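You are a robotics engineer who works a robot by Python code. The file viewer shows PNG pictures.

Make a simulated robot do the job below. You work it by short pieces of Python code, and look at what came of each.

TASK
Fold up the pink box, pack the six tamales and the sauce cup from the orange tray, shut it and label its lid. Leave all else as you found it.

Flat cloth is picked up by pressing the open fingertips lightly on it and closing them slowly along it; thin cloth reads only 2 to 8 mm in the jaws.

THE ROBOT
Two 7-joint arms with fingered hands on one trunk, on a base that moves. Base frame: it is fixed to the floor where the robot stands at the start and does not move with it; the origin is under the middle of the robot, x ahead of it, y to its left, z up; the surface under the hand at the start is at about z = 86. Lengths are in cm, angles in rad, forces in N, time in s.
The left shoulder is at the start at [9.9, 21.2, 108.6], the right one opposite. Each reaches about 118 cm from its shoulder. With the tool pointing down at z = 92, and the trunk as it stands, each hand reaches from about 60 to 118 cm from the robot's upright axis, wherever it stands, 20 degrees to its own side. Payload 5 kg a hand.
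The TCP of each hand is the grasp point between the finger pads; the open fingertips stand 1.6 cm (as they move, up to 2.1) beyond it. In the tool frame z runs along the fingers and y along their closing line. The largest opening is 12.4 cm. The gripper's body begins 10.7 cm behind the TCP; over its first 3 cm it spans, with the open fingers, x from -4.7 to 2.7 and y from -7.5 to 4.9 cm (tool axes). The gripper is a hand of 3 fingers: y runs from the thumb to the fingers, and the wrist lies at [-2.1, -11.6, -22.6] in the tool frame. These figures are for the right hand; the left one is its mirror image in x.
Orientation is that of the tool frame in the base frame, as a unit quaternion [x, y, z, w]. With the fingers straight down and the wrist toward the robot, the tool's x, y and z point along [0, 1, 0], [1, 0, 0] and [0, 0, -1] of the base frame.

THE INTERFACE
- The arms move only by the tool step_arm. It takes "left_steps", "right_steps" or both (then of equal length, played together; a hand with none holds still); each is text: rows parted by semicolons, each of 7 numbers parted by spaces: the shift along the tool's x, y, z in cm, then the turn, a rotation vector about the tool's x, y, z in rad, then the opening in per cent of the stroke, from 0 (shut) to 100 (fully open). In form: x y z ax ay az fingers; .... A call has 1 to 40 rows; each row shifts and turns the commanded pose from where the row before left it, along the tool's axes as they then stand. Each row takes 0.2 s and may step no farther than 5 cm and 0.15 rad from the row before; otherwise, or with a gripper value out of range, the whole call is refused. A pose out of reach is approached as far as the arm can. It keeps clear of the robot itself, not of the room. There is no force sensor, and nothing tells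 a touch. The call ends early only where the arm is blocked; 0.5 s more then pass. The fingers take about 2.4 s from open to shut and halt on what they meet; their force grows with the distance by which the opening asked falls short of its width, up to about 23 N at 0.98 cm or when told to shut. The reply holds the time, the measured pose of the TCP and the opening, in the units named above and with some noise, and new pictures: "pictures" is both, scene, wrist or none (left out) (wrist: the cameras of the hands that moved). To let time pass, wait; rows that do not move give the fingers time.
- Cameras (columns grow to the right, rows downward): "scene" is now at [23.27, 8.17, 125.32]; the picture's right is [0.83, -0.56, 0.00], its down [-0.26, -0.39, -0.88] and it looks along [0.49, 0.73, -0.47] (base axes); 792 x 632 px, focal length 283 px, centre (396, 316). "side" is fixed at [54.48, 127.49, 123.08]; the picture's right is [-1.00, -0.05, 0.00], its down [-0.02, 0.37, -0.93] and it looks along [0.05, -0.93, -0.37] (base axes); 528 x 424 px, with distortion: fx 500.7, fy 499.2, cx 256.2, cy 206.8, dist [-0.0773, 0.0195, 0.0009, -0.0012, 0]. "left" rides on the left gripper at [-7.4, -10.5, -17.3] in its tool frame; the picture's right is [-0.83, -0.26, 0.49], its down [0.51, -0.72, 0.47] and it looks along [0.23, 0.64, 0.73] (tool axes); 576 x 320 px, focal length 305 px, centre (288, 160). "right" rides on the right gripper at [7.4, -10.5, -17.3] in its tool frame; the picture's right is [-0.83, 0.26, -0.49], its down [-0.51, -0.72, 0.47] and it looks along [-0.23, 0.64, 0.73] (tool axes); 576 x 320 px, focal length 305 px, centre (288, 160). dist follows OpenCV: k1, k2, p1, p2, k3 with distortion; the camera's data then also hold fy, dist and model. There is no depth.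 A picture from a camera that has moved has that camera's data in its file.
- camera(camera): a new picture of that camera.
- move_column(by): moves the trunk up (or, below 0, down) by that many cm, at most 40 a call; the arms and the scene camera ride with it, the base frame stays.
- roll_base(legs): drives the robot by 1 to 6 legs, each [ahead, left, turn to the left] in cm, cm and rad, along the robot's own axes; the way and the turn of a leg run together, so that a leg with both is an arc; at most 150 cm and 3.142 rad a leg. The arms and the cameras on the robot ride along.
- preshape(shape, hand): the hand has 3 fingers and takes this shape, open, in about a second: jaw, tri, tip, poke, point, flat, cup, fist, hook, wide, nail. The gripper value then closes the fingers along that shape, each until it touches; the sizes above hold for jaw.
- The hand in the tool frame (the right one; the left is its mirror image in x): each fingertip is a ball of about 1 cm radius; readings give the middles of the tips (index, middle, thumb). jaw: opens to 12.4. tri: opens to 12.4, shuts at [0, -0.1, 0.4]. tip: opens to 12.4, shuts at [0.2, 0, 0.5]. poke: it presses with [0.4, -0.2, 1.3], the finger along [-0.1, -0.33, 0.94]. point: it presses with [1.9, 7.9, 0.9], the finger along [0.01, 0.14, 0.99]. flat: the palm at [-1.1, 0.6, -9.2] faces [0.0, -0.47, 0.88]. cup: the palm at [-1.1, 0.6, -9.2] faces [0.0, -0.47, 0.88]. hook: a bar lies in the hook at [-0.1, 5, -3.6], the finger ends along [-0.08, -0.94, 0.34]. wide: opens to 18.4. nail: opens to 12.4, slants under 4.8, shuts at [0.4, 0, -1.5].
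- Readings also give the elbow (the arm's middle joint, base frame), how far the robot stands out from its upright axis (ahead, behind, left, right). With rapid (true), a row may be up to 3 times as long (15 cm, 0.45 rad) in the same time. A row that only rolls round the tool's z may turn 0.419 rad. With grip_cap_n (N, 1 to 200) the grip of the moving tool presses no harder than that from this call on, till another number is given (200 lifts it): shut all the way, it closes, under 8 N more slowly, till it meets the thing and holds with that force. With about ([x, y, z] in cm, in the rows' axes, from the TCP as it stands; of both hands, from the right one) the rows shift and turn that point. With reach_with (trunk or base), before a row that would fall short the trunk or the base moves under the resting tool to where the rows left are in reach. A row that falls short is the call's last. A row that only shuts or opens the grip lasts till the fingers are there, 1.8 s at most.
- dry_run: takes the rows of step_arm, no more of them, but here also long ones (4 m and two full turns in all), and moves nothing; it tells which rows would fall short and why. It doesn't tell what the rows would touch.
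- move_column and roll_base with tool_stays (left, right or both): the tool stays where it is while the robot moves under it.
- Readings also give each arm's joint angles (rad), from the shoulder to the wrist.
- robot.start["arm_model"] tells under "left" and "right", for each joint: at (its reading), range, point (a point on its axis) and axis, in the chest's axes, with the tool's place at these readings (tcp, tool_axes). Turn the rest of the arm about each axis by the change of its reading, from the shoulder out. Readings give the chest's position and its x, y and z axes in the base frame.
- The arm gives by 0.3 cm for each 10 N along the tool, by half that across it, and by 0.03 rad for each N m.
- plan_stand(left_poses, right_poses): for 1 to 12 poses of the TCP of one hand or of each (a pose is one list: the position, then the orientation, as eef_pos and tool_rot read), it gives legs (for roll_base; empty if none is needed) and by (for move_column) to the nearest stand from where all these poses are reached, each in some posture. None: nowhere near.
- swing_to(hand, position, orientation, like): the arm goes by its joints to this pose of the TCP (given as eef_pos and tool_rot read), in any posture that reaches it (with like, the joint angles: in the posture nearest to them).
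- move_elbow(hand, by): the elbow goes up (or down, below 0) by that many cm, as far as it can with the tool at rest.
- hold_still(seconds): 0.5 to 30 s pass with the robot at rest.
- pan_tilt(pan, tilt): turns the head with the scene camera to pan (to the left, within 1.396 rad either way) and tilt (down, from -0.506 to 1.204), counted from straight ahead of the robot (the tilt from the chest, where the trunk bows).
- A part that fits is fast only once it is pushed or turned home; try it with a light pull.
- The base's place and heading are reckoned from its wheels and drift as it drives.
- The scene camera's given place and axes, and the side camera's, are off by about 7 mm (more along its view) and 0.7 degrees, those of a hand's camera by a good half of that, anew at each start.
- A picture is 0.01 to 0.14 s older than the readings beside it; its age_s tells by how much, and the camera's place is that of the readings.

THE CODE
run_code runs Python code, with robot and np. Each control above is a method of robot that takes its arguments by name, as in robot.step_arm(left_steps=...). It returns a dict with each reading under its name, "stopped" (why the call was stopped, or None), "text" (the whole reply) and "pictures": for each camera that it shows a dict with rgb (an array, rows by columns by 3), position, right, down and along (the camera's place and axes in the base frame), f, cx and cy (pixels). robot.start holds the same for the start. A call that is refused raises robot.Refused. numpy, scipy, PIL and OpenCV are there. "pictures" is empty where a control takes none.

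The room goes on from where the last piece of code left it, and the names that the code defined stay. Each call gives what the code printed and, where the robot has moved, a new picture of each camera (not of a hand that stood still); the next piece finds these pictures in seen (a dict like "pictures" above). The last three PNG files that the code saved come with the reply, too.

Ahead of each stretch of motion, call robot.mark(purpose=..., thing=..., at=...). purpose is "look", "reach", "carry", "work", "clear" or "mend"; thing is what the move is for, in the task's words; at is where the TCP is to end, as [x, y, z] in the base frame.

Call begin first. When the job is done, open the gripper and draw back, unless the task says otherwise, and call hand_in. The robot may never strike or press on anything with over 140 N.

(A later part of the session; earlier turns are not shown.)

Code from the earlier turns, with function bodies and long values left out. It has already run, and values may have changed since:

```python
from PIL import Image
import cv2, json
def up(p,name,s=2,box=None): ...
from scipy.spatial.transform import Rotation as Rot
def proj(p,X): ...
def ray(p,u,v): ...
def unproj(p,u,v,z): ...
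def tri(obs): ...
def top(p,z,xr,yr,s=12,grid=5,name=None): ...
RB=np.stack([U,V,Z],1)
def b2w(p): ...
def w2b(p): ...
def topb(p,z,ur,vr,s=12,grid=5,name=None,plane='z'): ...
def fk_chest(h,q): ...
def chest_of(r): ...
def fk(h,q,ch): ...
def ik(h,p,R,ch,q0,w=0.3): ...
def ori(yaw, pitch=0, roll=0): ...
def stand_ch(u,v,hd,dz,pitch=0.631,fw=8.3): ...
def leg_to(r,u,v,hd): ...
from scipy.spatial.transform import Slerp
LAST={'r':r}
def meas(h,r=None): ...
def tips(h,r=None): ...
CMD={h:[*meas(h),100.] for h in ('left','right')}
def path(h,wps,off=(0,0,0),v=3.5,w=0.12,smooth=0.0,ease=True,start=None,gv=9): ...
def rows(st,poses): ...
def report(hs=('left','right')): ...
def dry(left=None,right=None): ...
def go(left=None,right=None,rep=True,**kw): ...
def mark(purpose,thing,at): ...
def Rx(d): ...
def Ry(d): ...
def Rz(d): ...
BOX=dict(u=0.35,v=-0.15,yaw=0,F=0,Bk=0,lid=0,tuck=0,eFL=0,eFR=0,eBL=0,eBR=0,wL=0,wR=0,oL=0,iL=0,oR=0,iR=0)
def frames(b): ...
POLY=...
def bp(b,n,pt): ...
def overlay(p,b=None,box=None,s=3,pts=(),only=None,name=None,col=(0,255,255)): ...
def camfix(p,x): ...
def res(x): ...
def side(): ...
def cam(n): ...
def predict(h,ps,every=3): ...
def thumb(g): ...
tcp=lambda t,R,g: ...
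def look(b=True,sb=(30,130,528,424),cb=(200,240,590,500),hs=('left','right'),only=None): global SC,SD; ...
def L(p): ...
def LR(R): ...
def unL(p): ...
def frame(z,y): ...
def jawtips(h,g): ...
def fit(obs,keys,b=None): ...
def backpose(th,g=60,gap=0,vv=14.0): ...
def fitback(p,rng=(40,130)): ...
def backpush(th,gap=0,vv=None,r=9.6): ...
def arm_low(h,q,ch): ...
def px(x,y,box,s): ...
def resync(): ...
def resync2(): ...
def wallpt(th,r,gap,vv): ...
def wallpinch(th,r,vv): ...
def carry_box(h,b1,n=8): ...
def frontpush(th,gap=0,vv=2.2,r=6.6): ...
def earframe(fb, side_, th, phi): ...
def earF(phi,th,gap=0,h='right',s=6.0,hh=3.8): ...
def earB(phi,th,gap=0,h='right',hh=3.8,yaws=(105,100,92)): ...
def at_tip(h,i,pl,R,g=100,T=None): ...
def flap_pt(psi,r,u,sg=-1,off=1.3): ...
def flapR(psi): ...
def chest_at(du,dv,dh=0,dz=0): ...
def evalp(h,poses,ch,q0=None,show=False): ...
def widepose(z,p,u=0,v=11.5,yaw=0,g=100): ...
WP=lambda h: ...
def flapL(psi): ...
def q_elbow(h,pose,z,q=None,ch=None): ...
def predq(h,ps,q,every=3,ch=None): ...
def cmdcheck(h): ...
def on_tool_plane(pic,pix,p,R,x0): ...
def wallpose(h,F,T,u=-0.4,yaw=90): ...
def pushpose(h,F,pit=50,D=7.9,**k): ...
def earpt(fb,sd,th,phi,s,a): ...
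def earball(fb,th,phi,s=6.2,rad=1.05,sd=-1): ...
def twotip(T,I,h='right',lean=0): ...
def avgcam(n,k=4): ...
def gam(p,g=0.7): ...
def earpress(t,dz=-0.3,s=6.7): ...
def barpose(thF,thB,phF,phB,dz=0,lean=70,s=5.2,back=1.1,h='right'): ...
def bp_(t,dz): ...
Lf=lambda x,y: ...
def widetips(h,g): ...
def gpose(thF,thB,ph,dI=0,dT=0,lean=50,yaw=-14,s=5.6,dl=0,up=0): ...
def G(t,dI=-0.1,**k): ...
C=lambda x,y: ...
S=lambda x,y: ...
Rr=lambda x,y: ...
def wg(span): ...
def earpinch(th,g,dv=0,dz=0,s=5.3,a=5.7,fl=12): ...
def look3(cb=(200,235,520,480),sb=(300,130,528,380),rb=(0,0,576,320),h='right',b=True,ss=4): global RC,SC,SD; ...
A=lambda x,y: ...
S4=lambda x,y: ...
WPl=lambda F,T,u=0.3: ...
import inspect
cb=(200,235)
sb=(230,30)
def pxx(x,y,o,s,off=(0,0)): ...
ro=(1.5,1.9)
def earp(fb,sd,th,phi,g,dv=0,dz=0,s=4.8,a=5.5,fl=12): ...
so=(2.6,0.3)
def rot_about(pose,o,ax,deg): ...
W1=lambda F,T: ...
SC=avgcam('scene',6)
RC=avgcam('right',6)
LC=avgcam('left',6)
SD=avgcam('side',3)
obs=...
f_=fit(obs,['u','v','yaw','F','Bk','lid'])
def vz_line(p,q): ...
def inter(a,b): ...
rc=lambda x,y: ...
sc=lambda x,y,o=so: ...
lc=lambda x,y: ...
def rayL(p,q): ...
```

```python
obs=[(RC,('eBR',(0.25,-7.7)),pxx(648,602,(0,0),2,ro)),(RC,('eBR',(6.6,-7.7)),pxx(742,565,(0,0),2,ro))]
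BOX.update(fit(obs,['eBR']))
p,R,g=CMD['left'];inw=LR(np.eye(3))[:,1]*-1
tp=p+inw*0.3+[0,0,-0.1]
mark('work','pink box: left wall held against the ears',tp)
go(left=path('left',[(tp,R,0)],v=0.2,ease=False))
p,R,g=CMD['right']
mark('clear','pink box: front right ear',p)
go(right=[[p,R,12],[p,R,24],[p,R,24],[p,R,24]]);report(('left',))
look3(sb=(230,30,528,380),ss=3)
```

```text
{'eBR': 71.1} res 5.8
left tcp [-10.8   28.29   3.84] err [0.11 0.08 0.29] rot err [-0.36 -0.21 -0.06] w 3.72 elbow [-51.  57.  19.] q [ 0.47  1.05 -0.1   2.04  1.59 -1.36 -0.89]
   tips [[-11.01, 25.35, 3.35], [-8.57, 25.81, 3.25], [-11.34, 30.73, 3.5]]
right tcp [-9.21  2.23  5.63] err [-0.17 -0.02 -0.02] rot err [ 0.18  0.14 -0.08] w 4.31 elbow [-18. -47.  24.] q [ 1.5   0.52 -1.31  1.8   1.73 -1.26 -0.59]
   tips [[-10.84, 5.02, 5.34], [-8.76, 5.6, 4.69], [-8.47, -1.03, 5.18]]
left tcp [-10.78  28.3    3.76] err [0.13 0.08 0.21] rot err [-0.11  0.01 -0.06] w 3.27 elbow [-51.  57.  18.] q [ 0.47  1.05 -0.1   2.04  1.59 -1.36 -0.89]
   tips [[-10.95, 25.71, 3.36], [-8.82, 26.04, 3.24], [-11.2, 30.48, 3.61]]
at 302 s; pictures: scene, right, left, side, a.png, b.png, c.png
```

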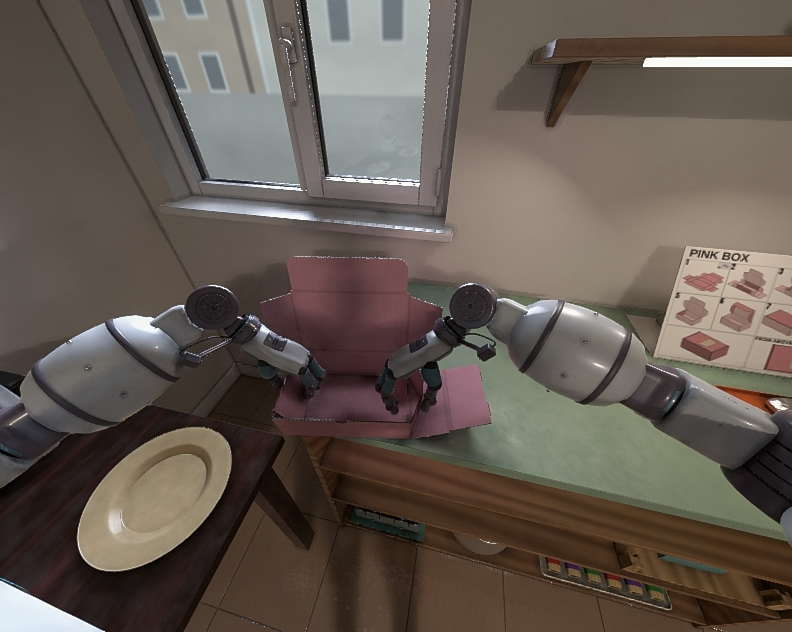

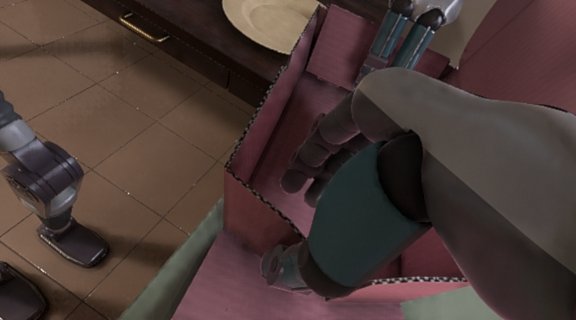

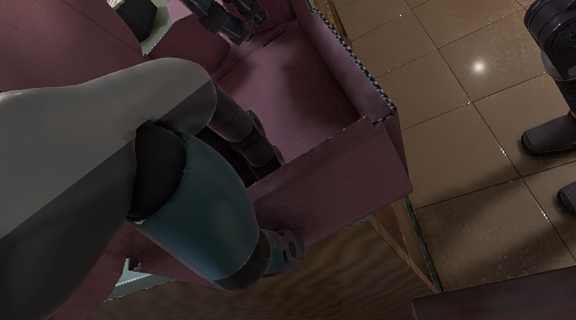

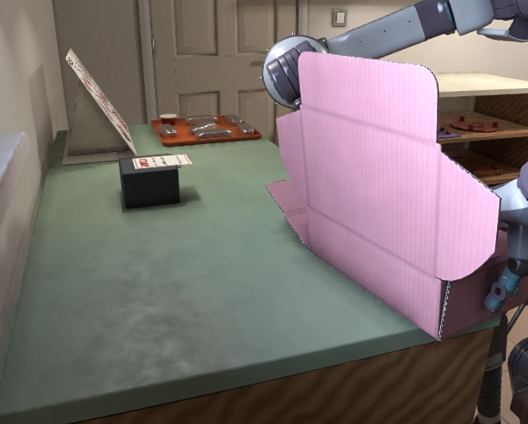

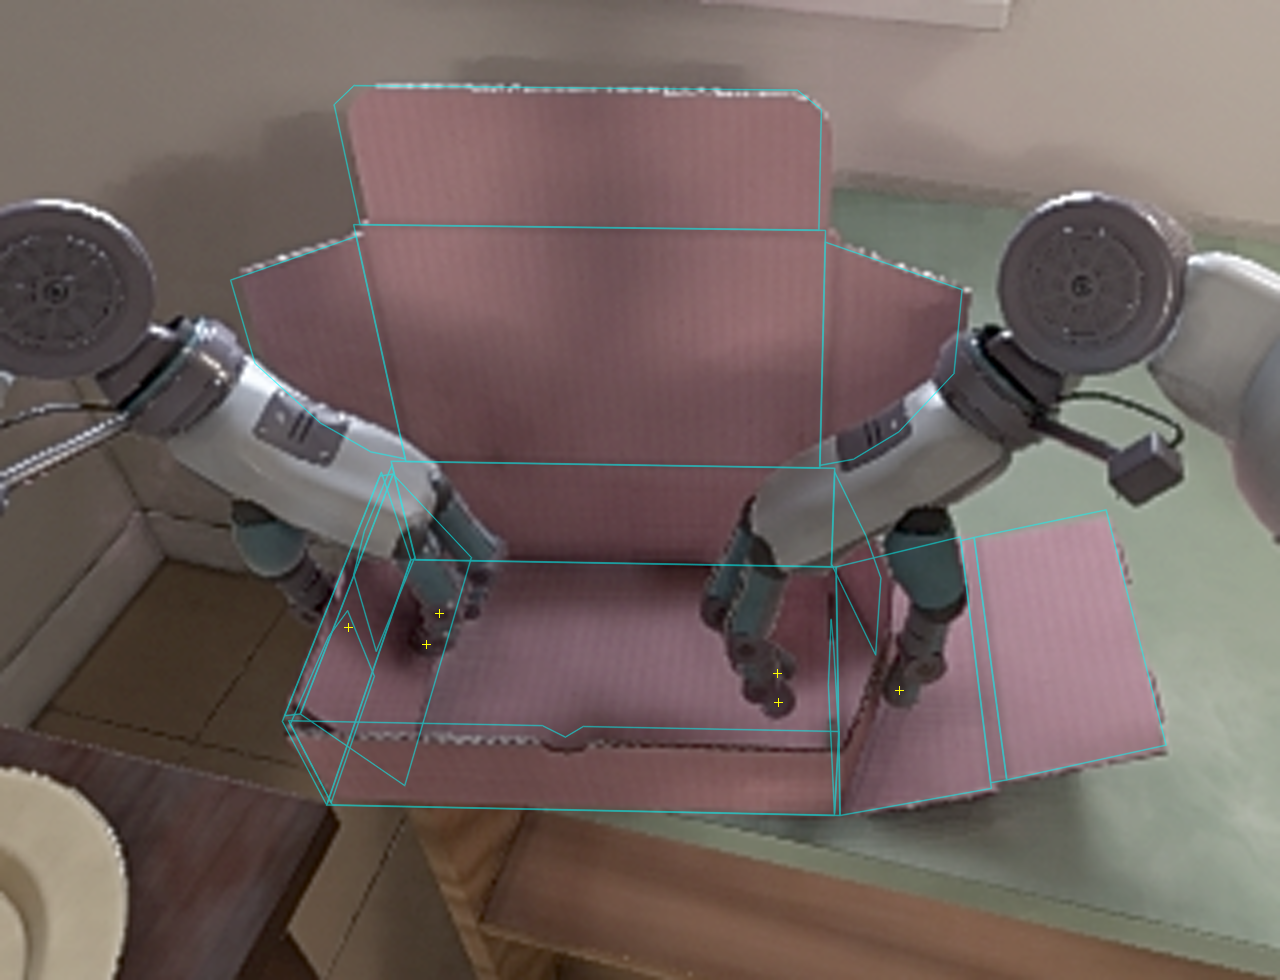

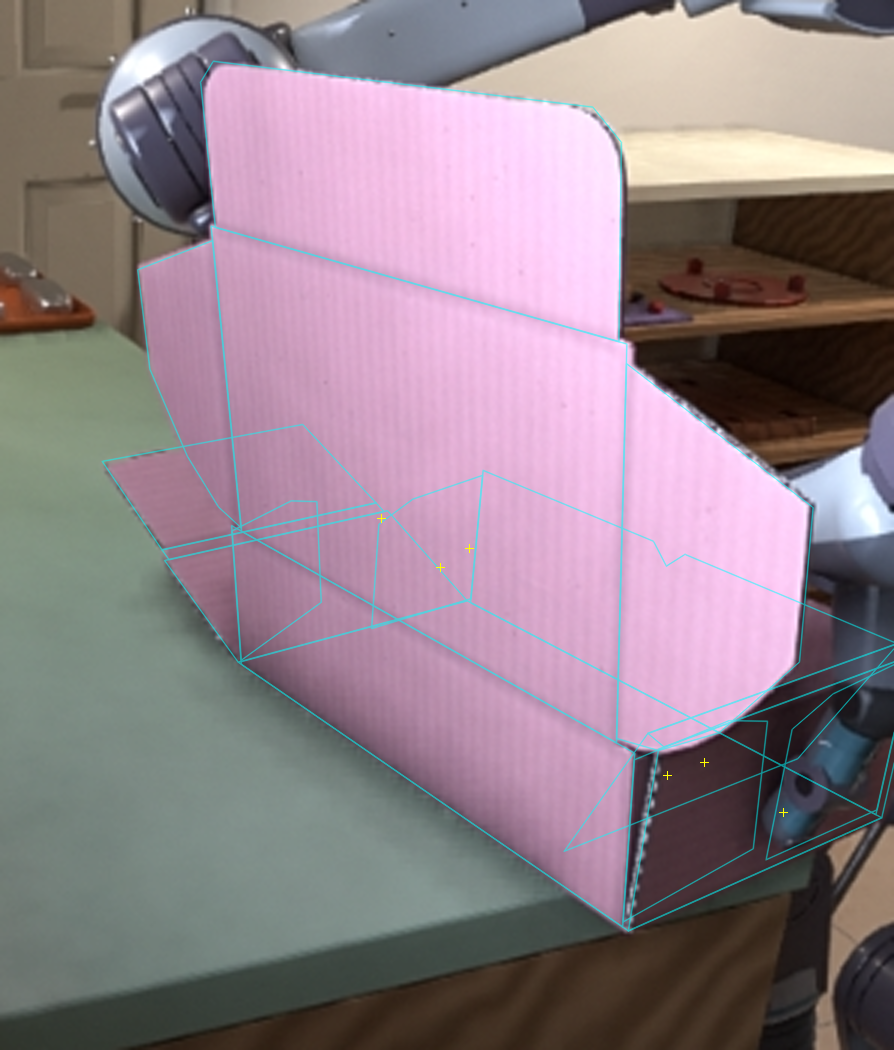

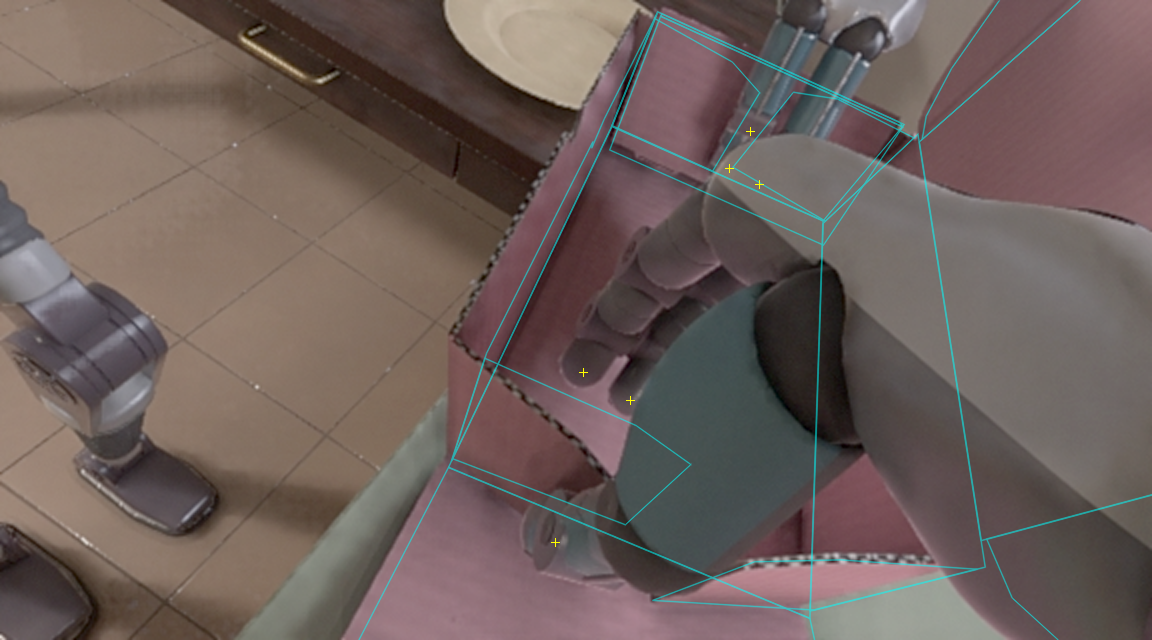

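```python
def two_link(a,c,l1,l2,sgn):
    d=c-a;D=min(np.linalg.norm(d),l1+l2-1e-3);e=d/np.linalg.norm(d);x=(l1*l1-l2*l2+D*D)/(2*D);h=np.sqrt(max(l1*l1-x*x,0))
    return a+e*x+sgn*h*np.array([e[1],-e[0]])
HP=dict(mcp=(3.0,-9.2),l=(5.0,2.9,2.0),tb=(-3.8,-10.0),tl=(5.2,3.4,2.2))
def handcaps(h,T):
    s=1 if h=='right' else -1;caps=[]
    for i in (0,1):
        t=T[i];an=np.radians(np.interp(t[1],[1,7,10.2],[-45,-15,-8]))
        dip=t[1:]-HP['l'][2]*np.array([np.sin(an),np.cos(an)]);m=np.array(HP['mcp']);pip=two_link(m,dip,HP['l'][0],HP['l'][1],1)
        P=[np.r_[t[0],q] for q in (m,pip,dip,t[1:])]
        caps+=[(P[0],P[1],1.15,'f%d'%i),(P[1],P[2],1.1,'f%d'%i),(P[2],P[3],1.0,'f%d'%i)]
    t=T[2];an=np.radians(np.interp(-t[1],[1,7.2,10.3],[40,-10,-50]))
    dip=t[1:]-HP['tl'][2]*np.array([np.sin(an),np.cos(an)]);m=np.array(HP['tb']);pip=two_link(m,dip,HP['tl'][0],HP['tl'][1],-1)
    P=[np.r_[t[0],q] for q in (m,pip,dip,t[1:])]
    caps+=[(P[0],P[1],1.7,'th0'),(P[1],P[2],1.2,'th1'),(P[2],P[3],1.0,'th2')]
    for x in (1.0,-1.9): caps.append((np.array([s*x,2.2,-10.2]),np.array([s*(x-0.8),-5,-16]),1.9,'palm'))
    caps.append((np.array([-s*1.3,-5,-16]),np.array([-s*2.1,-11.6,-22.6]),3.6,'wrist'))
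    caps.append((np.array([s*7.4,-10.5,-17.3]),np.array([s*7.4,-11.3,-18.3]),1.8,'cam'))
    return caps
def drawhand(p,h,box,s,im):
    P,R=meas(h);T=np.array(LAST['r'][h+'_fingertips'])
    f=lambda X:tuple(int(v) for v in (proj(p,b2w(P+R@X))-np.array(box[:2])+0.5)*s-0.5)
    for a,b,r,n in handcaps(h,T):
        if n=='cam' and 'left' not in n and p is RC: continue
        cv2.line(im,f(a),f(b),(0,255,0),1,cv2.LINE_AA);cv2.circle(im,f(a),3,(255,255,0),-1)
    return im
bx=(215,275,515,440);im=overlay(gam(SC,0.6),None,bx,4)
for h in ('left','right'): drawhand(SC,h,bx,4,im)
Image.fromarray(im).save('a.png')
LC=cam('left');bx=(100,0,400,160);im=overlay(gam(LC,0.5),None,bx,4);drawhand(LC,'right',bx,4,im);Image.fromarray(im).save('b.png')
bx=(200,0,500,320);im=overlay(gam(RC,0.6),None,bx,3);drawhand(RC,'left',bx,3,im);Image.fromarray(im).save('c.png')
```

```text
at 302 s; pictures: a.png, b.png, c.png
```

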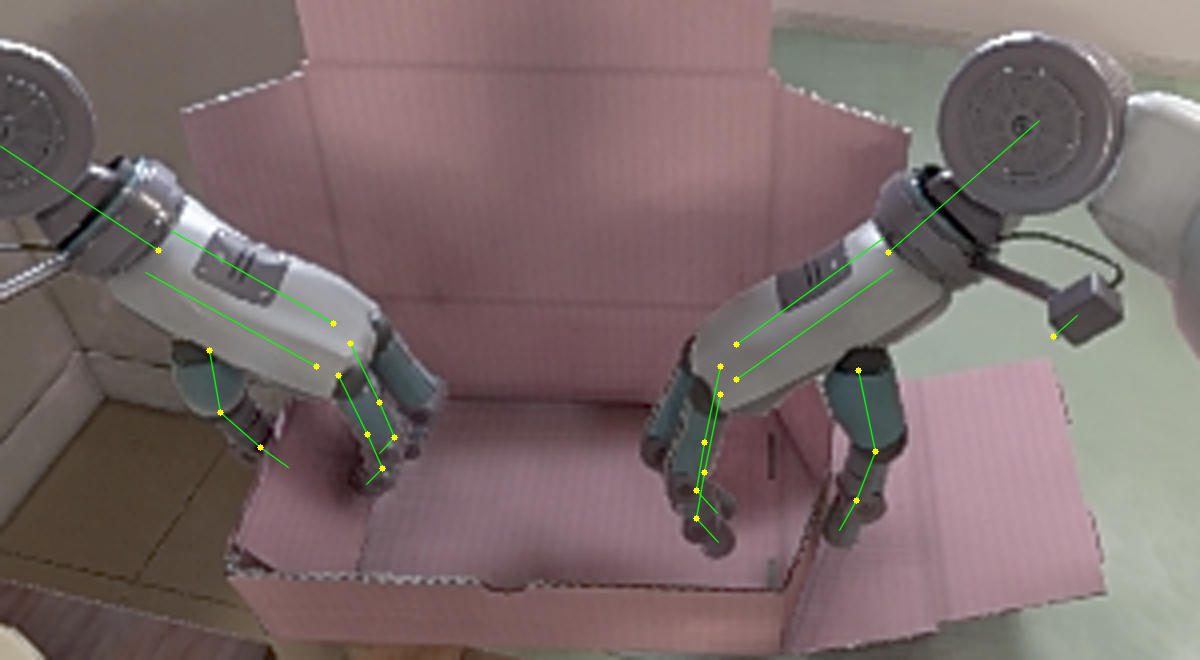

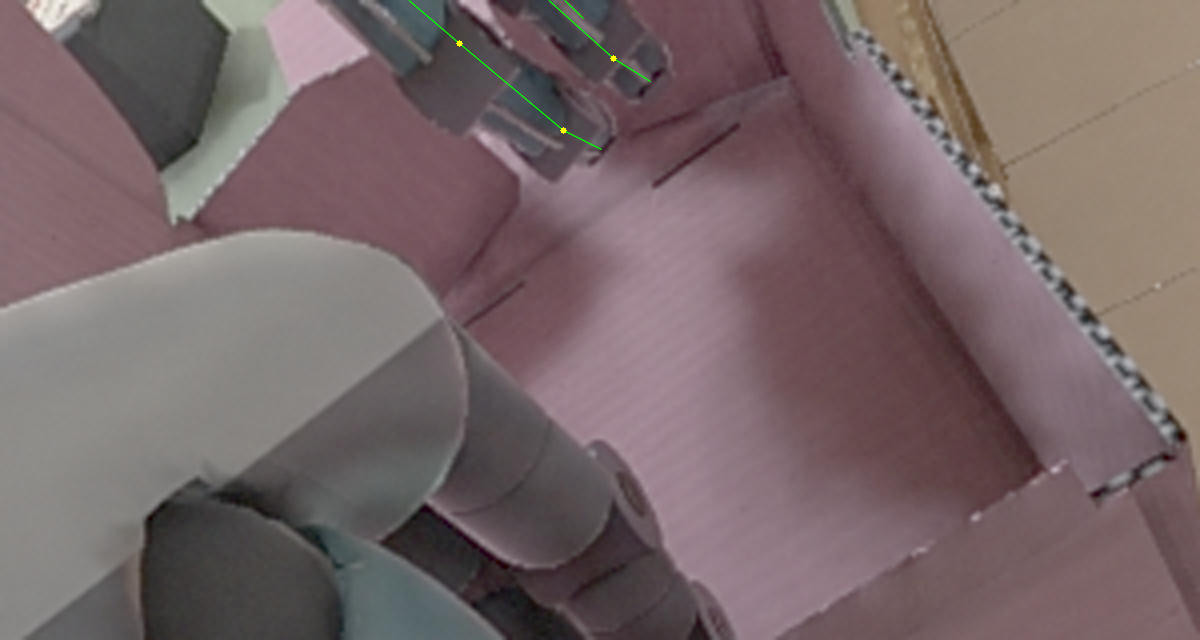

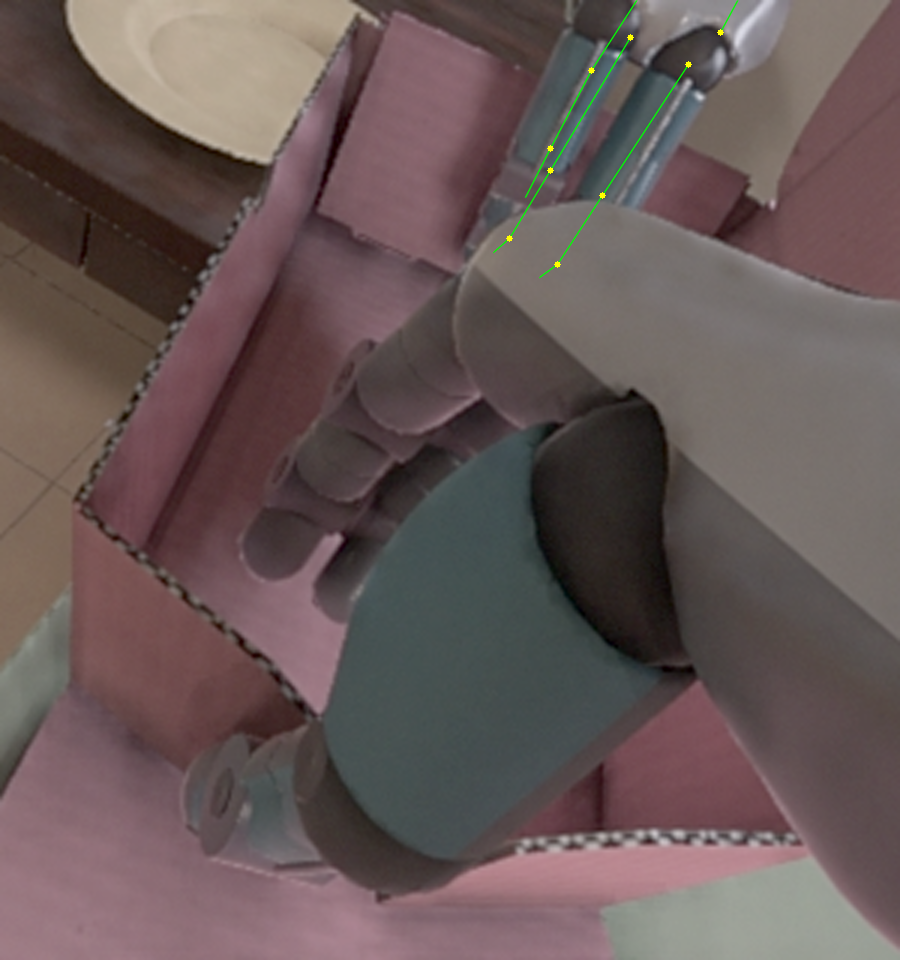

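```python
HP.update(mcp=(3.3,-8.8),l=(5.0,3.2,2.2))
obs=[(SC,('F',(-8.3,-13.45)),pxx(846,747,cb,4,so)),(SC,('F',(-8.3,13.45)),pxx(293,735,cb,4,so)),(SC,('eFR',(-6.6,-7.7)),pxx(890,645,cb,4,so)),
(RC,('F',(-8.3,-13.45)),pxx(452,333,(0,0),2,ro)),(RC,('F',(-8.3,13.45)),pxx(640,12,(0,0),2,ro)),(RC,('eBR',(0.25,-7.7)),pxx(652,598,(0,0),2,ro)),
(SD,('floor',(8.3,13.75)),pxx(627,930,sb,3)),(SD,('lid',(16,-12.55)),pxx(210,226,sb,3)),(SD,('lid',(16,12.55)),pxx(632,344,sb,3)),(SD,('Bk',(0,-13.45)),pxx(241,661,sb,3)),(SD,('Bk',(8.3,13.45)),pxx(635,752,sb,3))]
BOX.update(fit(obs,['u','v','yaw','F','Bk','lid','eFR','eBR']))
def polydist(X,P):
    # X (n,3) in the panel frame, P polygon
    P=np.array(P,float);Q=np.roll(P,-1,0);xy=X[:,:2];E=Q-P
    t=np.clip(((xy[:,None]-P[None])*E).sum(-1)/(E*E).sum(-1),0,1);d=np.linalg.norm(xy[:,None]-(P[None]+t[...,None]*E),axis=-1).min(1)
    ins=np.array([cv2.pointPolygonTest(P.astype(np.float32),(float(a),float(b)),False)>=0 for a,b in xy]);d[ins]=0
    return np.hypot(d,np.maximum(np.abs(X[:,2])-0.14,0))
def clear(h,pose,b=None,shape='wide',lim=0.8,skip=()):
    b=b or BOX;T=frames(b);p,R,g=pose;tp=(widetips if shape=='wide' else jawtips)(h,g);out={}
    for a,c,r,n in handcaps(h,tp):
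        X=p+np.linspace(a,c,12)@R.T
        for k,pl_ in POLY.items():
            if k in skip: continue
            d=polydist((X-T[k][0])@T[k][1],pl_).min()-r
            if d<lim: out[n+'-'+k]=min(out.get(n+'-'+k,9),round(float(d),2))
        d=X[:,2].min()-r
        if d<lim: out[n+'-table']=min(out.get(n+'-table',9),round(float(d),2))
    return out
def vtop(Fp,tilt,lam,g,yaw=0):
    # Fp: mean of the two finger tips (box coordinates); tilt: thumb side up; lam: lean from vertical towards +v
    R=Rz(yaw)@Ry(tilt)@frame((0,np.sin(np.radians(lam)),-np.cos(np.radians(lam))),(1,0,0))
    T=widetips('right',g);return [L(np.array(Fp,float)-R@T[:2].mean(0)),LR(R),g]
for lam in (45,52,60):
  for zf,tilt in ((4.5,12),(4.5,13),(4.5,14)):
    q_=vtop((9.95,-11.9,zf),tilt,lam,100,yaw=-1)
    print(lam,zf,tilt,[unL(q_[0]+q_[1]@t).round(1).tolist() for t in widetips('right',100)],clear('right',q_))
```

```text
{'u': -8.6, 'v': 16.3, 'yaw': 12.5, 'F': 82.7, 'Bk': 83.1, 'lid': -1.3, 'eFR': 70.3, 'eBR': 71.1} res 2.7
45 4.5 12 [[10.1, -11.1, 5.3], [9.8, -12.7, 3.7], [-10.0, -11.4, 9.1]] {'f0-Bk': -1.09, 'f0-lid': -0.15, 'f0-eBR': -1.1, 'f0-wR': -0.41, 'f1-eBR': 0.2, 'f1-Bk': -0.0, 'th1-F': 0.43, 'th1-eFR': 0.79, 'th2-F': -0.1}
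45 4.5 13 [[10.1, -11.1, 5.3], [9.8, -12.7, 3.7], [-9.9, -11.4, 9.5]] {'f0-Bk': -1.07, 'f0-lid': -0.16, 'f0-eBR': -1.1, 'f0-wR': -0.45, 'f1-eBR': 0.21, 'f1-Bk': -0.02, 'th1-F': 0.75, 'th2-F': 0.2}
45 4.5 14 [[10.2, -11.1, 5.3], [9.7, -12.7, 3.7], [-9.8, -11.4, 9.8]] {'f0-Bk': -1.07, 'f0-lid': -0.16, 'f0-eBR': -1.09, 'f0-wR': -0.5, 'f1-eBR': 0.22, 'f1-Bk': -0.03, 'th2-F': 0.5}
52 4.5 12 [[10.1, -11.2, 5.4], [9.8, -12.6, 3.6], [-10.0, -11.5, 9.1]] {'f0-Bk': -0.83, 'f0-eBR': -0.94, 'f0-wR': -0.09, 'f0-lid': 0.26, 'f1-eBR': 0.27, 'f1-Bk': -0.01, 'th1-F': 0.33, 'th1-eFR': 0.6, 'th2-F': -0.11, 'th2-eFR': 0.79}
52 4.5 13 [[10.2, -11.2, 5.4], [9.7, -12.6, 3.6], [-9.9, -11.5, 9.5]] {'f0-Bk': -0.82, 'f0-eBR': -0.9, 'f0-wR': -0.13, 'f0-lid': 0.26, 'f1-eBR': 0.26, 'f1-Bk': -0.03, 'th1-F': 0.64, 'th2-F': 0.2}
52 4.5 14 [[10.2, -11.2, 5.4], [9.7, -12.6, 3.6], [-9.8, -11.5, 9.8]] {'f0-Bk': -0.81, 'f0-eBR': -0.86, 'f0-wR': -0.19, 'f0-lid': 0.26, 'f1-eBR': 0.25, 'f1-Bk': -0.04, 'th2-F': 0.51}
60 4.5 12 [[10.2, -11.3, 5.5], [9.7, -12.5, 3.5], [-10.0, -11.5, 9.1]] {'f0-Bk': -0.54, 'f0-eBR': -0.61, 'f0-wR': 0.33, 'f0-lid': 0.71, 'f1-eBR': 0.27, 'f1-Bk': -0.01, 'th1-F': 0.19, 'th1-eFR': 0.39, 'th2-F': -0.13, 'th2-eFR': 0.59}
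60 4.5 13 [[10.2, -11.3, 5.5], [9.7, -12.5, 3.5], [-9.9, -11.5, 9.5]] {'f0-Bk': -0.52, 'f0-eBR': -0.57, 'f0-wR': 0.29, 'f0-lid': 0.71, 'f1-eBR': 0.26, 'f1-Bk': -0.03, 'th1-F': 0.49, 'th1-eFR': 0.67, 'th2-F': 0.19}
60 4.5 14 [[10.2, -11.3, 5.5], [9.7, -12.5, 3.5], [-9.8, -11.5, 9.8]] {'f0-Bk': -0.5, 'f0-eBR': -0.54, 'f0-wR': 0.24, 'f0-lid': 0.71, 'f1-eBR': 0.25, 'f1-Bk': -0.05, 'th2-F': 0.51}
at 302 s; pictures: none, as the robot has not moved
```

```python
for lam in (58,66):
  for vf,yw in ((-12.6,-3),(-13.0,-4)):
    q_=vtop((9.95,vf,4.5),12.5,lam,100,yaw=yw)
    print(lam,vf,[unL(q_[0]+q_[1]@t).round(1).tolist() for t in widetips('right',100)],clear('right',q_))
pre=vtop((10.3,-19.5,7.0),15,62,100,yaw=-4)
p,R,g=CMD['right']
Rm=Slerp([0,1],Rot.from_matrix([R,pre[1]]))
wps=[(p-R[:,2]*5.5+L((0,-0.5,0))-L((0,0,0)),R,28),(L((-3,-19.5,14.5)),Rm(0.45).as_matrix(),55),(L((-1.5,-21,12)),Rm(0.85).as_matrix(),90),pre]
ps=path('right',wps,v=3.0,w=0.125,smooth=0.7,gv=8)
print(len(ps));predict('right',ps);dry(right=ps)
for q_ in ps: print(unL(q_[0]).round(1),round(q_[2]),clear('right',q_))
```

```text
58 -12.6 [[10.2, -12.0, 5.5], [9.7, -13.2, 3.5], [-9.9, -11.5, 9.3]] {'f0-eBR': -0.11, 'f0-wR': 0.39, 'f0-Bk': -0.04, 'f1-Bk': -0.04, 'f1-eBR': 0.1, 'th1-F': 0.37, 'th1-eFR': 0.55, 'th2-F': 0.03, 'th2-eFR': 0.75}
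58 -13.0 [[10.2, -12.4, 5.5], [9.7, -13.6, 3.5], [-9.9, -11.6, 9.3]] {'f0-eBR': 0.23, 'f0-Bk': 0.2, 'f0-wR': 0.55, 'f1-Bk': -0.04, 'f1-eBR': 0.04, 'th1-F': 0.37, 'th1-eFR': 0.51, 'th2-F': 0.02, 'th2-eFR': 0.71}
66 -12.6 [[10.2, -12.1, 5.6], [9.7, -13.1, 3.4], [-9.9, -11.6, 9.3]] {'f0-eBR': 0.17, 'f0-Bk': 0.19, 'f1-Bk': -0.04, 'f1-eBR': 0.11, 'th1-F': 0.21, 'th1-eFR': 0.33, 'th2-F': -0.01, 'th2-eFR': 0.53}
66 -13.0 [[10.2, -12.5, 5.6], [9.7, -13.5, 3.4], [-9.9, -11.6, 9.3]] {'f0-Bk': 0.2, 'f0-eBR': 0.41, 'f1-Bk': -0.05, 'f1-eBR': 0.05, 'th1-F': 0.2, 'th1-eFR': 0.3, 'th2-F': -0.01, 'th2-eFR': 0.5}
20
0 [-8.8  2.2  6.6] [ 1.51  0.51 -1.31  1.8   1.74 -1.27 -0.58] e 0.00 m 0.72 bulb,elb,wr [ -4. -20.  26.] [-18. -47.  24.] [ 1. -7. 28.]
3 [-7.7  1.2 11.5] [ 1.54  0.55 -1.25  1.8   1.81 -1.27 -0.48] e 0.00 m 0.71 bulb,elb,wr [ -3. -23.  30.] [-18. -49.  26.] [  2. -10.  32.]
6 [-7.5 -1.  13. ] [ 1.49  0.66 -1.2   1.85  1.86 -1.14 -0.24] e 0.00 m 0.66 bulb,elb,wr [ -4. -28.  29.] [-21. -54.  25.] [  2. -16.  31.]
9 [-7.3 -3.1 14.2] [ 1.43  0.78 -1.17  1.92  1.87 -0.98  0.03] e 0.00 m 0.59 bulb,elb,wr [ -7. -34.  28.] [-25. -58.  25.] [ -0. -22.  30.]
12 [-6.6 -3.8 13.4] [ 1.38  0.87 -1.18  1.99  1.79 -0.79  0.34] e 0.00 m 0.53 bulb,elb,wr [-10. -37.  26.] [-29. -61.  25.] [ -3. -25.  27.]
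15 [-5.7 -4.2 12.2] [ 1.33  0.93 -1.22  2.06  1.58 -0.61  0.79] e 0.00 m 0.46 bulb,elb,wr [-14. -39.  24.] [-31. -63.  25.] [ -7. -27.  24.]
18 [-4.7 -0.7  9.5] [ 1.19  0.86 -1.15  2.1   1.1  -0.6   1.42] e 0.00 m 0.41 bulb,elb,wr [-16. -35.  20.] [-32. -61.  20.] [-10. -23.  21.]
19 [-4.5 -0.1  9.1] [ 1.16  0.85 -1.13  2.1   1.03 -0.62  1.49] e 0.00 m 0.41 bulb,elb,wr [-16. -35.  19.] [-32. -60.  19.] [-10. -22.  20.]
right 20 every row is in reach
right fingertips at the last pose, as now bent (base frame): [[47.4, 48.5, 94.6], [47.4, 47.3, 92.7], [42.0, 45.2, 95.6]]
[ -3.2 -13.8   6.6] 25 {'th1-eFR': 0.78, 'th2-eFR': 0.39}
[ -2.8 -13.9   8.5] 26 {'th2-eFR': 0.54}
[ -2.4 -14.3  10.5] 28 {}
[ -2.3 -15.   11.5] 32 {}
[ -2.4 -15.7  12. ] 36 {}
[ -2.5 -16.4  12.5] 40 {}
[ -2.6 -17.2  13. ] 43 {}
[ -2.8 -17.9  13.5] 47 {}
[ -2.9 -18.6  13.9] 51 {}
[ -2.9 -19.3  14.2] 54 {}
[ -2.8 -19.7  14.1] 60 {}
[ -2.6 -19.9  13.8] 65 {}
[ -2.3 -20.2  13.4] 70 {}
[ -2.1 -20.4  13. ] 76 {}
[ -1.9 -20.6  12.6] 81 {}
[ -1.6 -20.7  12.2] 87 {}
[ -1.1 -20.1  11.4] 92 {}
[ -0.4 -18.7  10.3] 96 {}
[  0.2 -17.5   9.5] 99 {}
[  0.5 -16.9   9.1] 100 {}
at 302 s; pictures: scene, side
```

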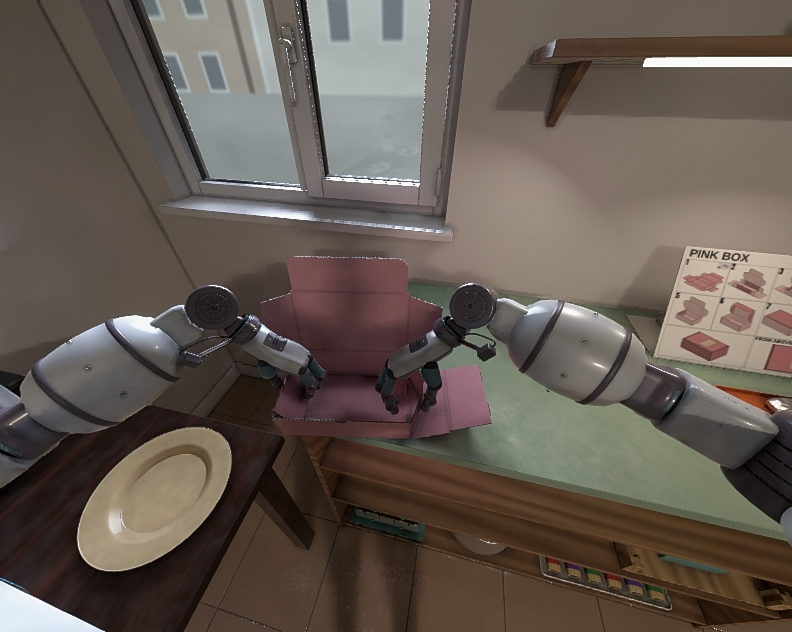

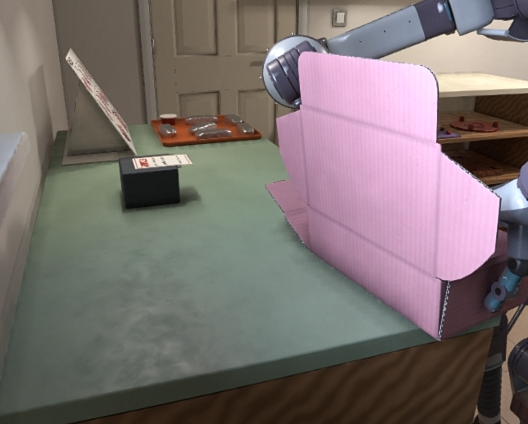

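```python
mark('reach','pink box: front and back wall',vtop((9.95,-12.7,4.5),12.5,62,100,yaw=-3.5)[0])
go(right=ps);report(('left',))
look3(cb=(230,235,560,480),sb=(200,30,528,380),ss=3)
bx=(370,310,520,450);im=overlay(gam(SC,0.6),None,bx,7);drawhand(SC,'right',bx,7,im);Image.fromarray(im).save('a.png')
bx=(220,120,380,280);im=overlay(SD,BOX,bx,6);drawhand(SD,'right',bx,6,im);Image.fromarray(im).save('b.png')
print(LAST['r']['right_fingertips'])
```

```text
right tcp [-4.52 -0.27  8.86] err [-0.   -0.19 -0.19] rot err [ 0.06  0.1  -0.14] w 12.7 elbow [-32. -61.  20.] q [ 1.21  0.86 -1.2   2.1   1.02 -0.58  1.52]
   tips [[2.43, 1.54, 7.57], [2.48, 0.17, 5.44], [-11.92, -1.33, 10.9]]
left tcp [-10.78  28.32   3.74] err [0.12 0.1  0.19] rot err [-0.11  0.01 -0.06] w 3.24 elbow [-51.  57.  18.] q [ 0.47  1.05 -0.1   2.04  1.59 -1.36 -0.89]
   tips [[-10.95, 25.73, 3.34], [-8.71, 26.08, 3.37], [-11.21, 30.51, 3.59]]
[[0.91, 7.23, 0.4], [-1.58, 7.64, 0.18], [0.03, -7.75, 0.01]]
at 307 s; pictures: scene, right, side, c.png, a.png, b.png
```

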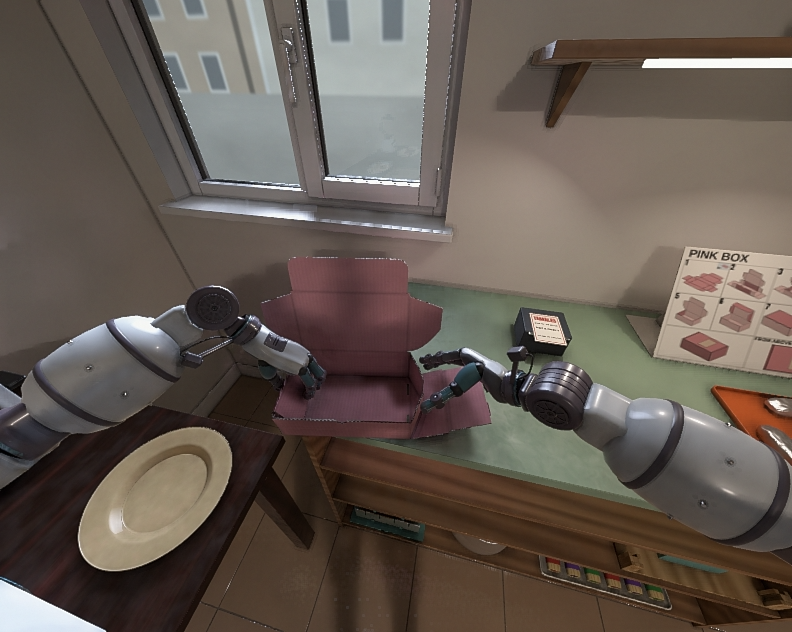

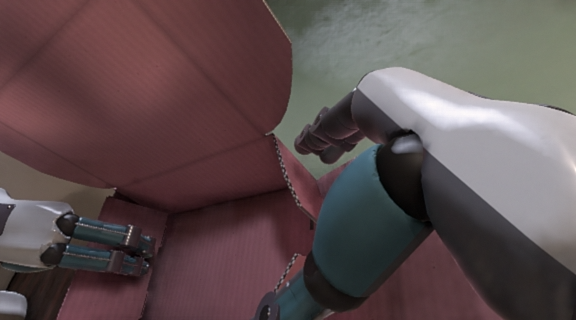

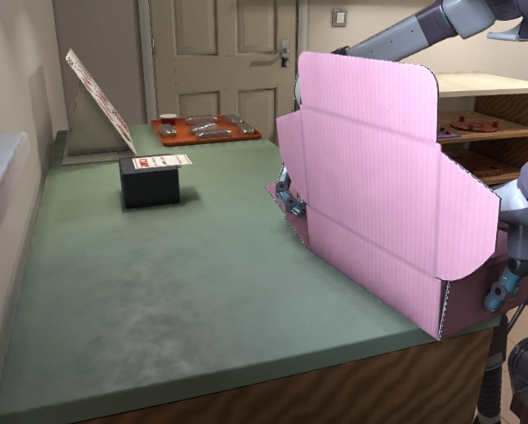

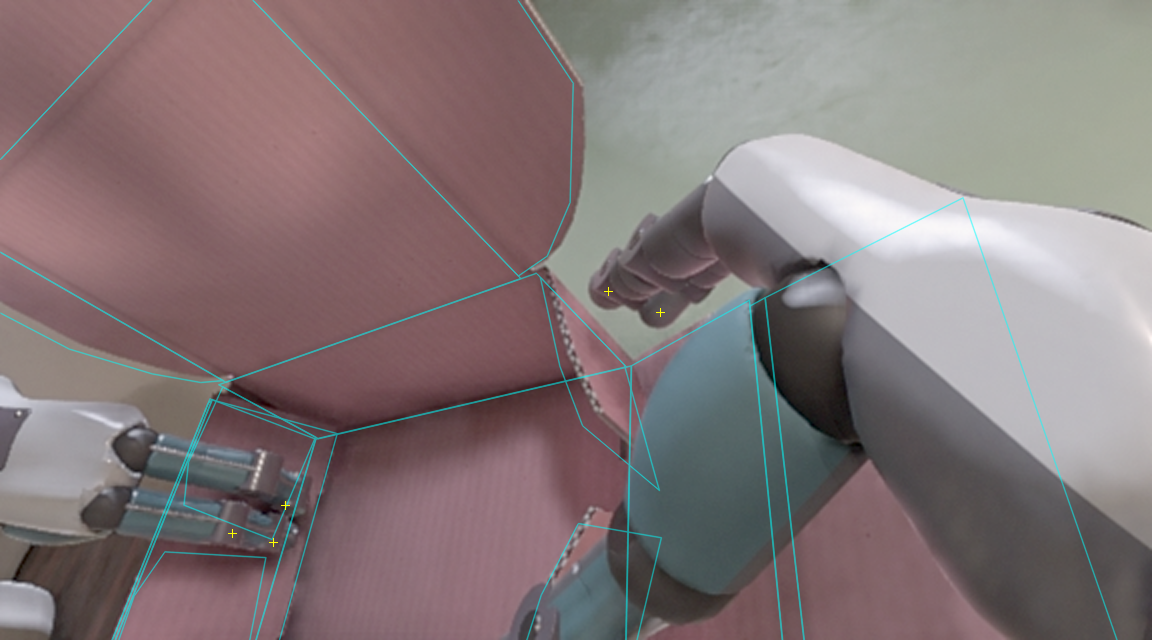

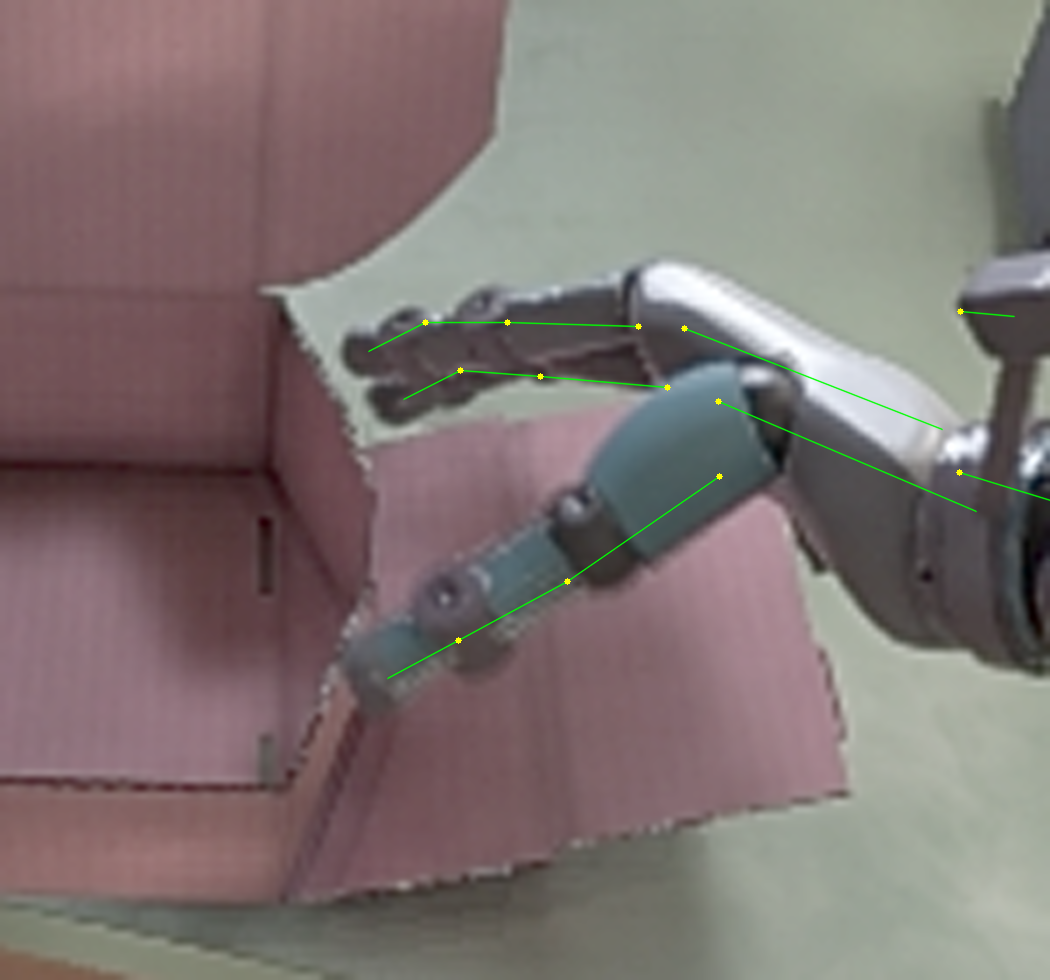

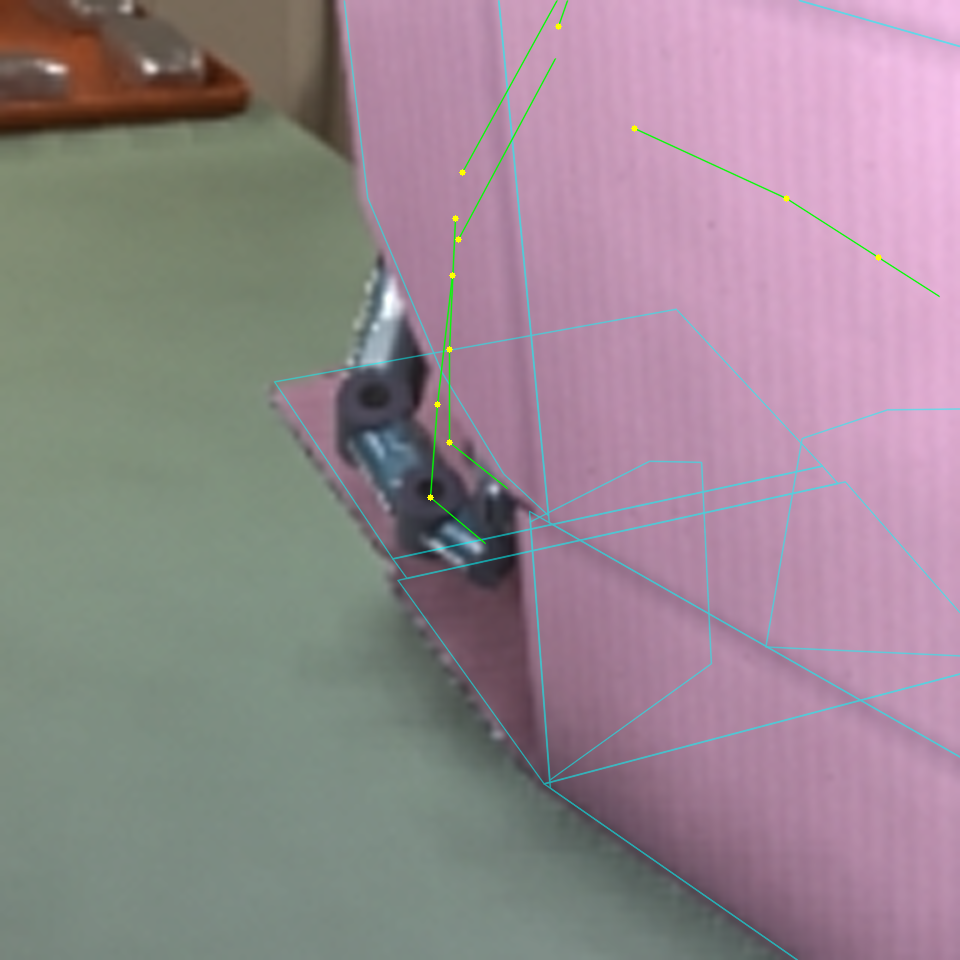

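```python
print(LAST['r']['text'][:1500])
p,R,g=CMD['right'];print(g)
r=go(right=[[p,R,100]]);print(r['text'][:600]);print(r['right_fingertips'])
```

```text
time: 306.9
left_eef_pos: [29.89, 71.26, 89.74]
left_tool_rot: [0.963, 0.269, 0.0, 0.001]
left_gripper_width: 3.24
left_shape: jaw
left_fingertips: [[-0.72, 2.49, 0.41], [1.54, 2.63, 0.37], [0.05, -2.23, 0.15]]
left_joint angles: [0.466, 1.047, -0.105, 2.039, 1.587, -1.361, -0.888]
left_elbow: [-17.57, 85.14, 104.5]
right_eef_pos: [45.07, 46.24, 94.86]
right_tool_rot: [0.5, 0.69, 0.17, -0.495]
right_gripper_width: 12.7
right_shape: wide
right_fingertips: [[0.91, 7.23, 0.4], [-1.58, 7.64, 0.18], [0.03, -7.75, 0.01]]
right_joint angles: [1.21, 0.864, -1.199, 2.101, 1.023, -0.578, 1.525]
right_elbow: [38.79, -20.26, 106.39]
right joints allow a turn about the tool's z of: [2.793, -0.349]
trunk travel left (down, up): [-47.6, 8.7]
robot x, y, heading: [-8.62, 22.32, 0.327]
stands out: [69.1, 26.0, 71.9, 64.0]
chest position: [-4.6, 23.69, 129.43]
chest axes: [[0.8737, 0.2962, -0.3859], [-0.3211, 0.947, 0.0], [0.3655, 0.1239, 0.9225]]
head pan, tilt: [0.25, 0.7]
100.0
right tcp [-4.55 -0.29  8.86] err [-0.03 -0.21 -0.19] rot err [-0.06 -0.   -0.11] w 18.27 elbow [-32. -61.  21.] q [ 1.21  0.86 -1.2   2.1   1.02 -0.58  1.53]
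   tips [[5.73, -0.1, 7.9], [5.32, -1.14, 5.64], [-13.8, -3.32, 12.36]]
time: 308.1
left_eef_pos: [29.93, 71.28, 89.74]
left_tool_rot: [0.963, 0.271, 0.0, 0.0]
left_gripper_width: 3.26
left_shape: jaw
left_fingertips: [[-0.89, 2.52, 0.48], [1.54, 2.63, 0.37], [0.05, -2.23, 0.15]]
left_joint angles: [0.466, 1.047, -0.103, 2.039, 1.587, -1.361, -0.888]
left_elbow: [-17.57, 85.14, 104.5]
right_eef_pos: [45.05, 46.21, 94.86]
right_tool_rot: [0.5, 0.691, 0.17, -0.494]
right_gripper_width: 18.27
right_shape: wide
right_fingertips: [[0.9, 10.1, -1.96], [-1.61, 10.15, -1.72], [0.01, -10.17, -1.88]]
right_joint angles: [1.21, 0.864, -1.199, 2.101, 1.021, -0.578, 1.527]
rig
[[0.9, 10.1, -1.96], [-1.61, 10.15, -1.72], [0.01, -10.17, -1.88]]
at 308 s; pictures: scene, right, side
```

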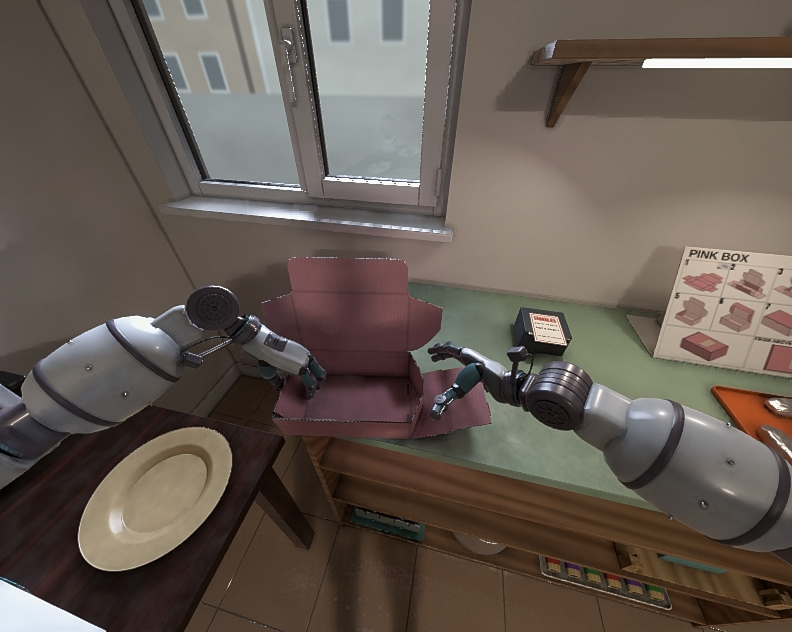

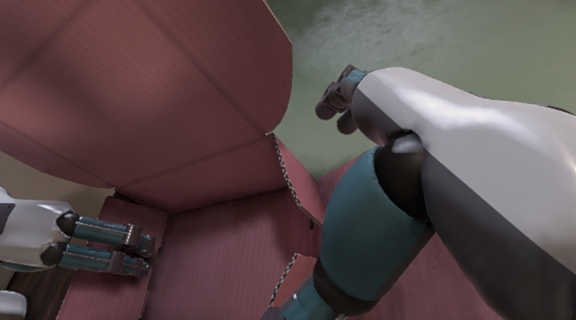

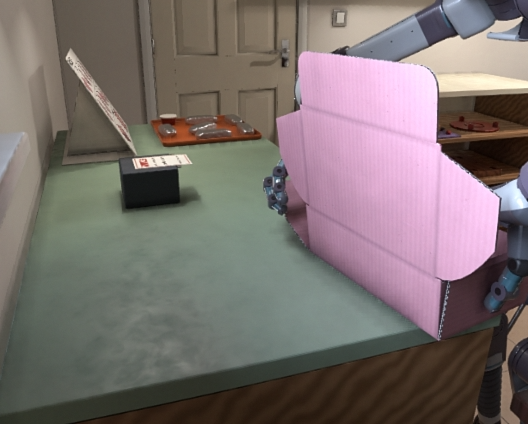

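```python
SC=avgcam('scene',4);SD=avgcam('side',4);RC=avgcam('right',3)
bx=(370,310,520,450);im=overlay(gam(SC,0.6),BOX,bx,7);drawhand(SC,'right',bx,7,im);Image.fromarray(im).save('a.png')
bx=(220,120,380,280);im=overlay(SD,BOX,bx,6);drawhand(SD,'right',bx,6,im);Image.fromarray(im).save('b.png')
overlay(gam(RC,0.6),BOX,(80,60,400,320),4,tips('right'),name='c.png')
```

```text
at 308 s; pictures: a.png, b.png, c.png
```

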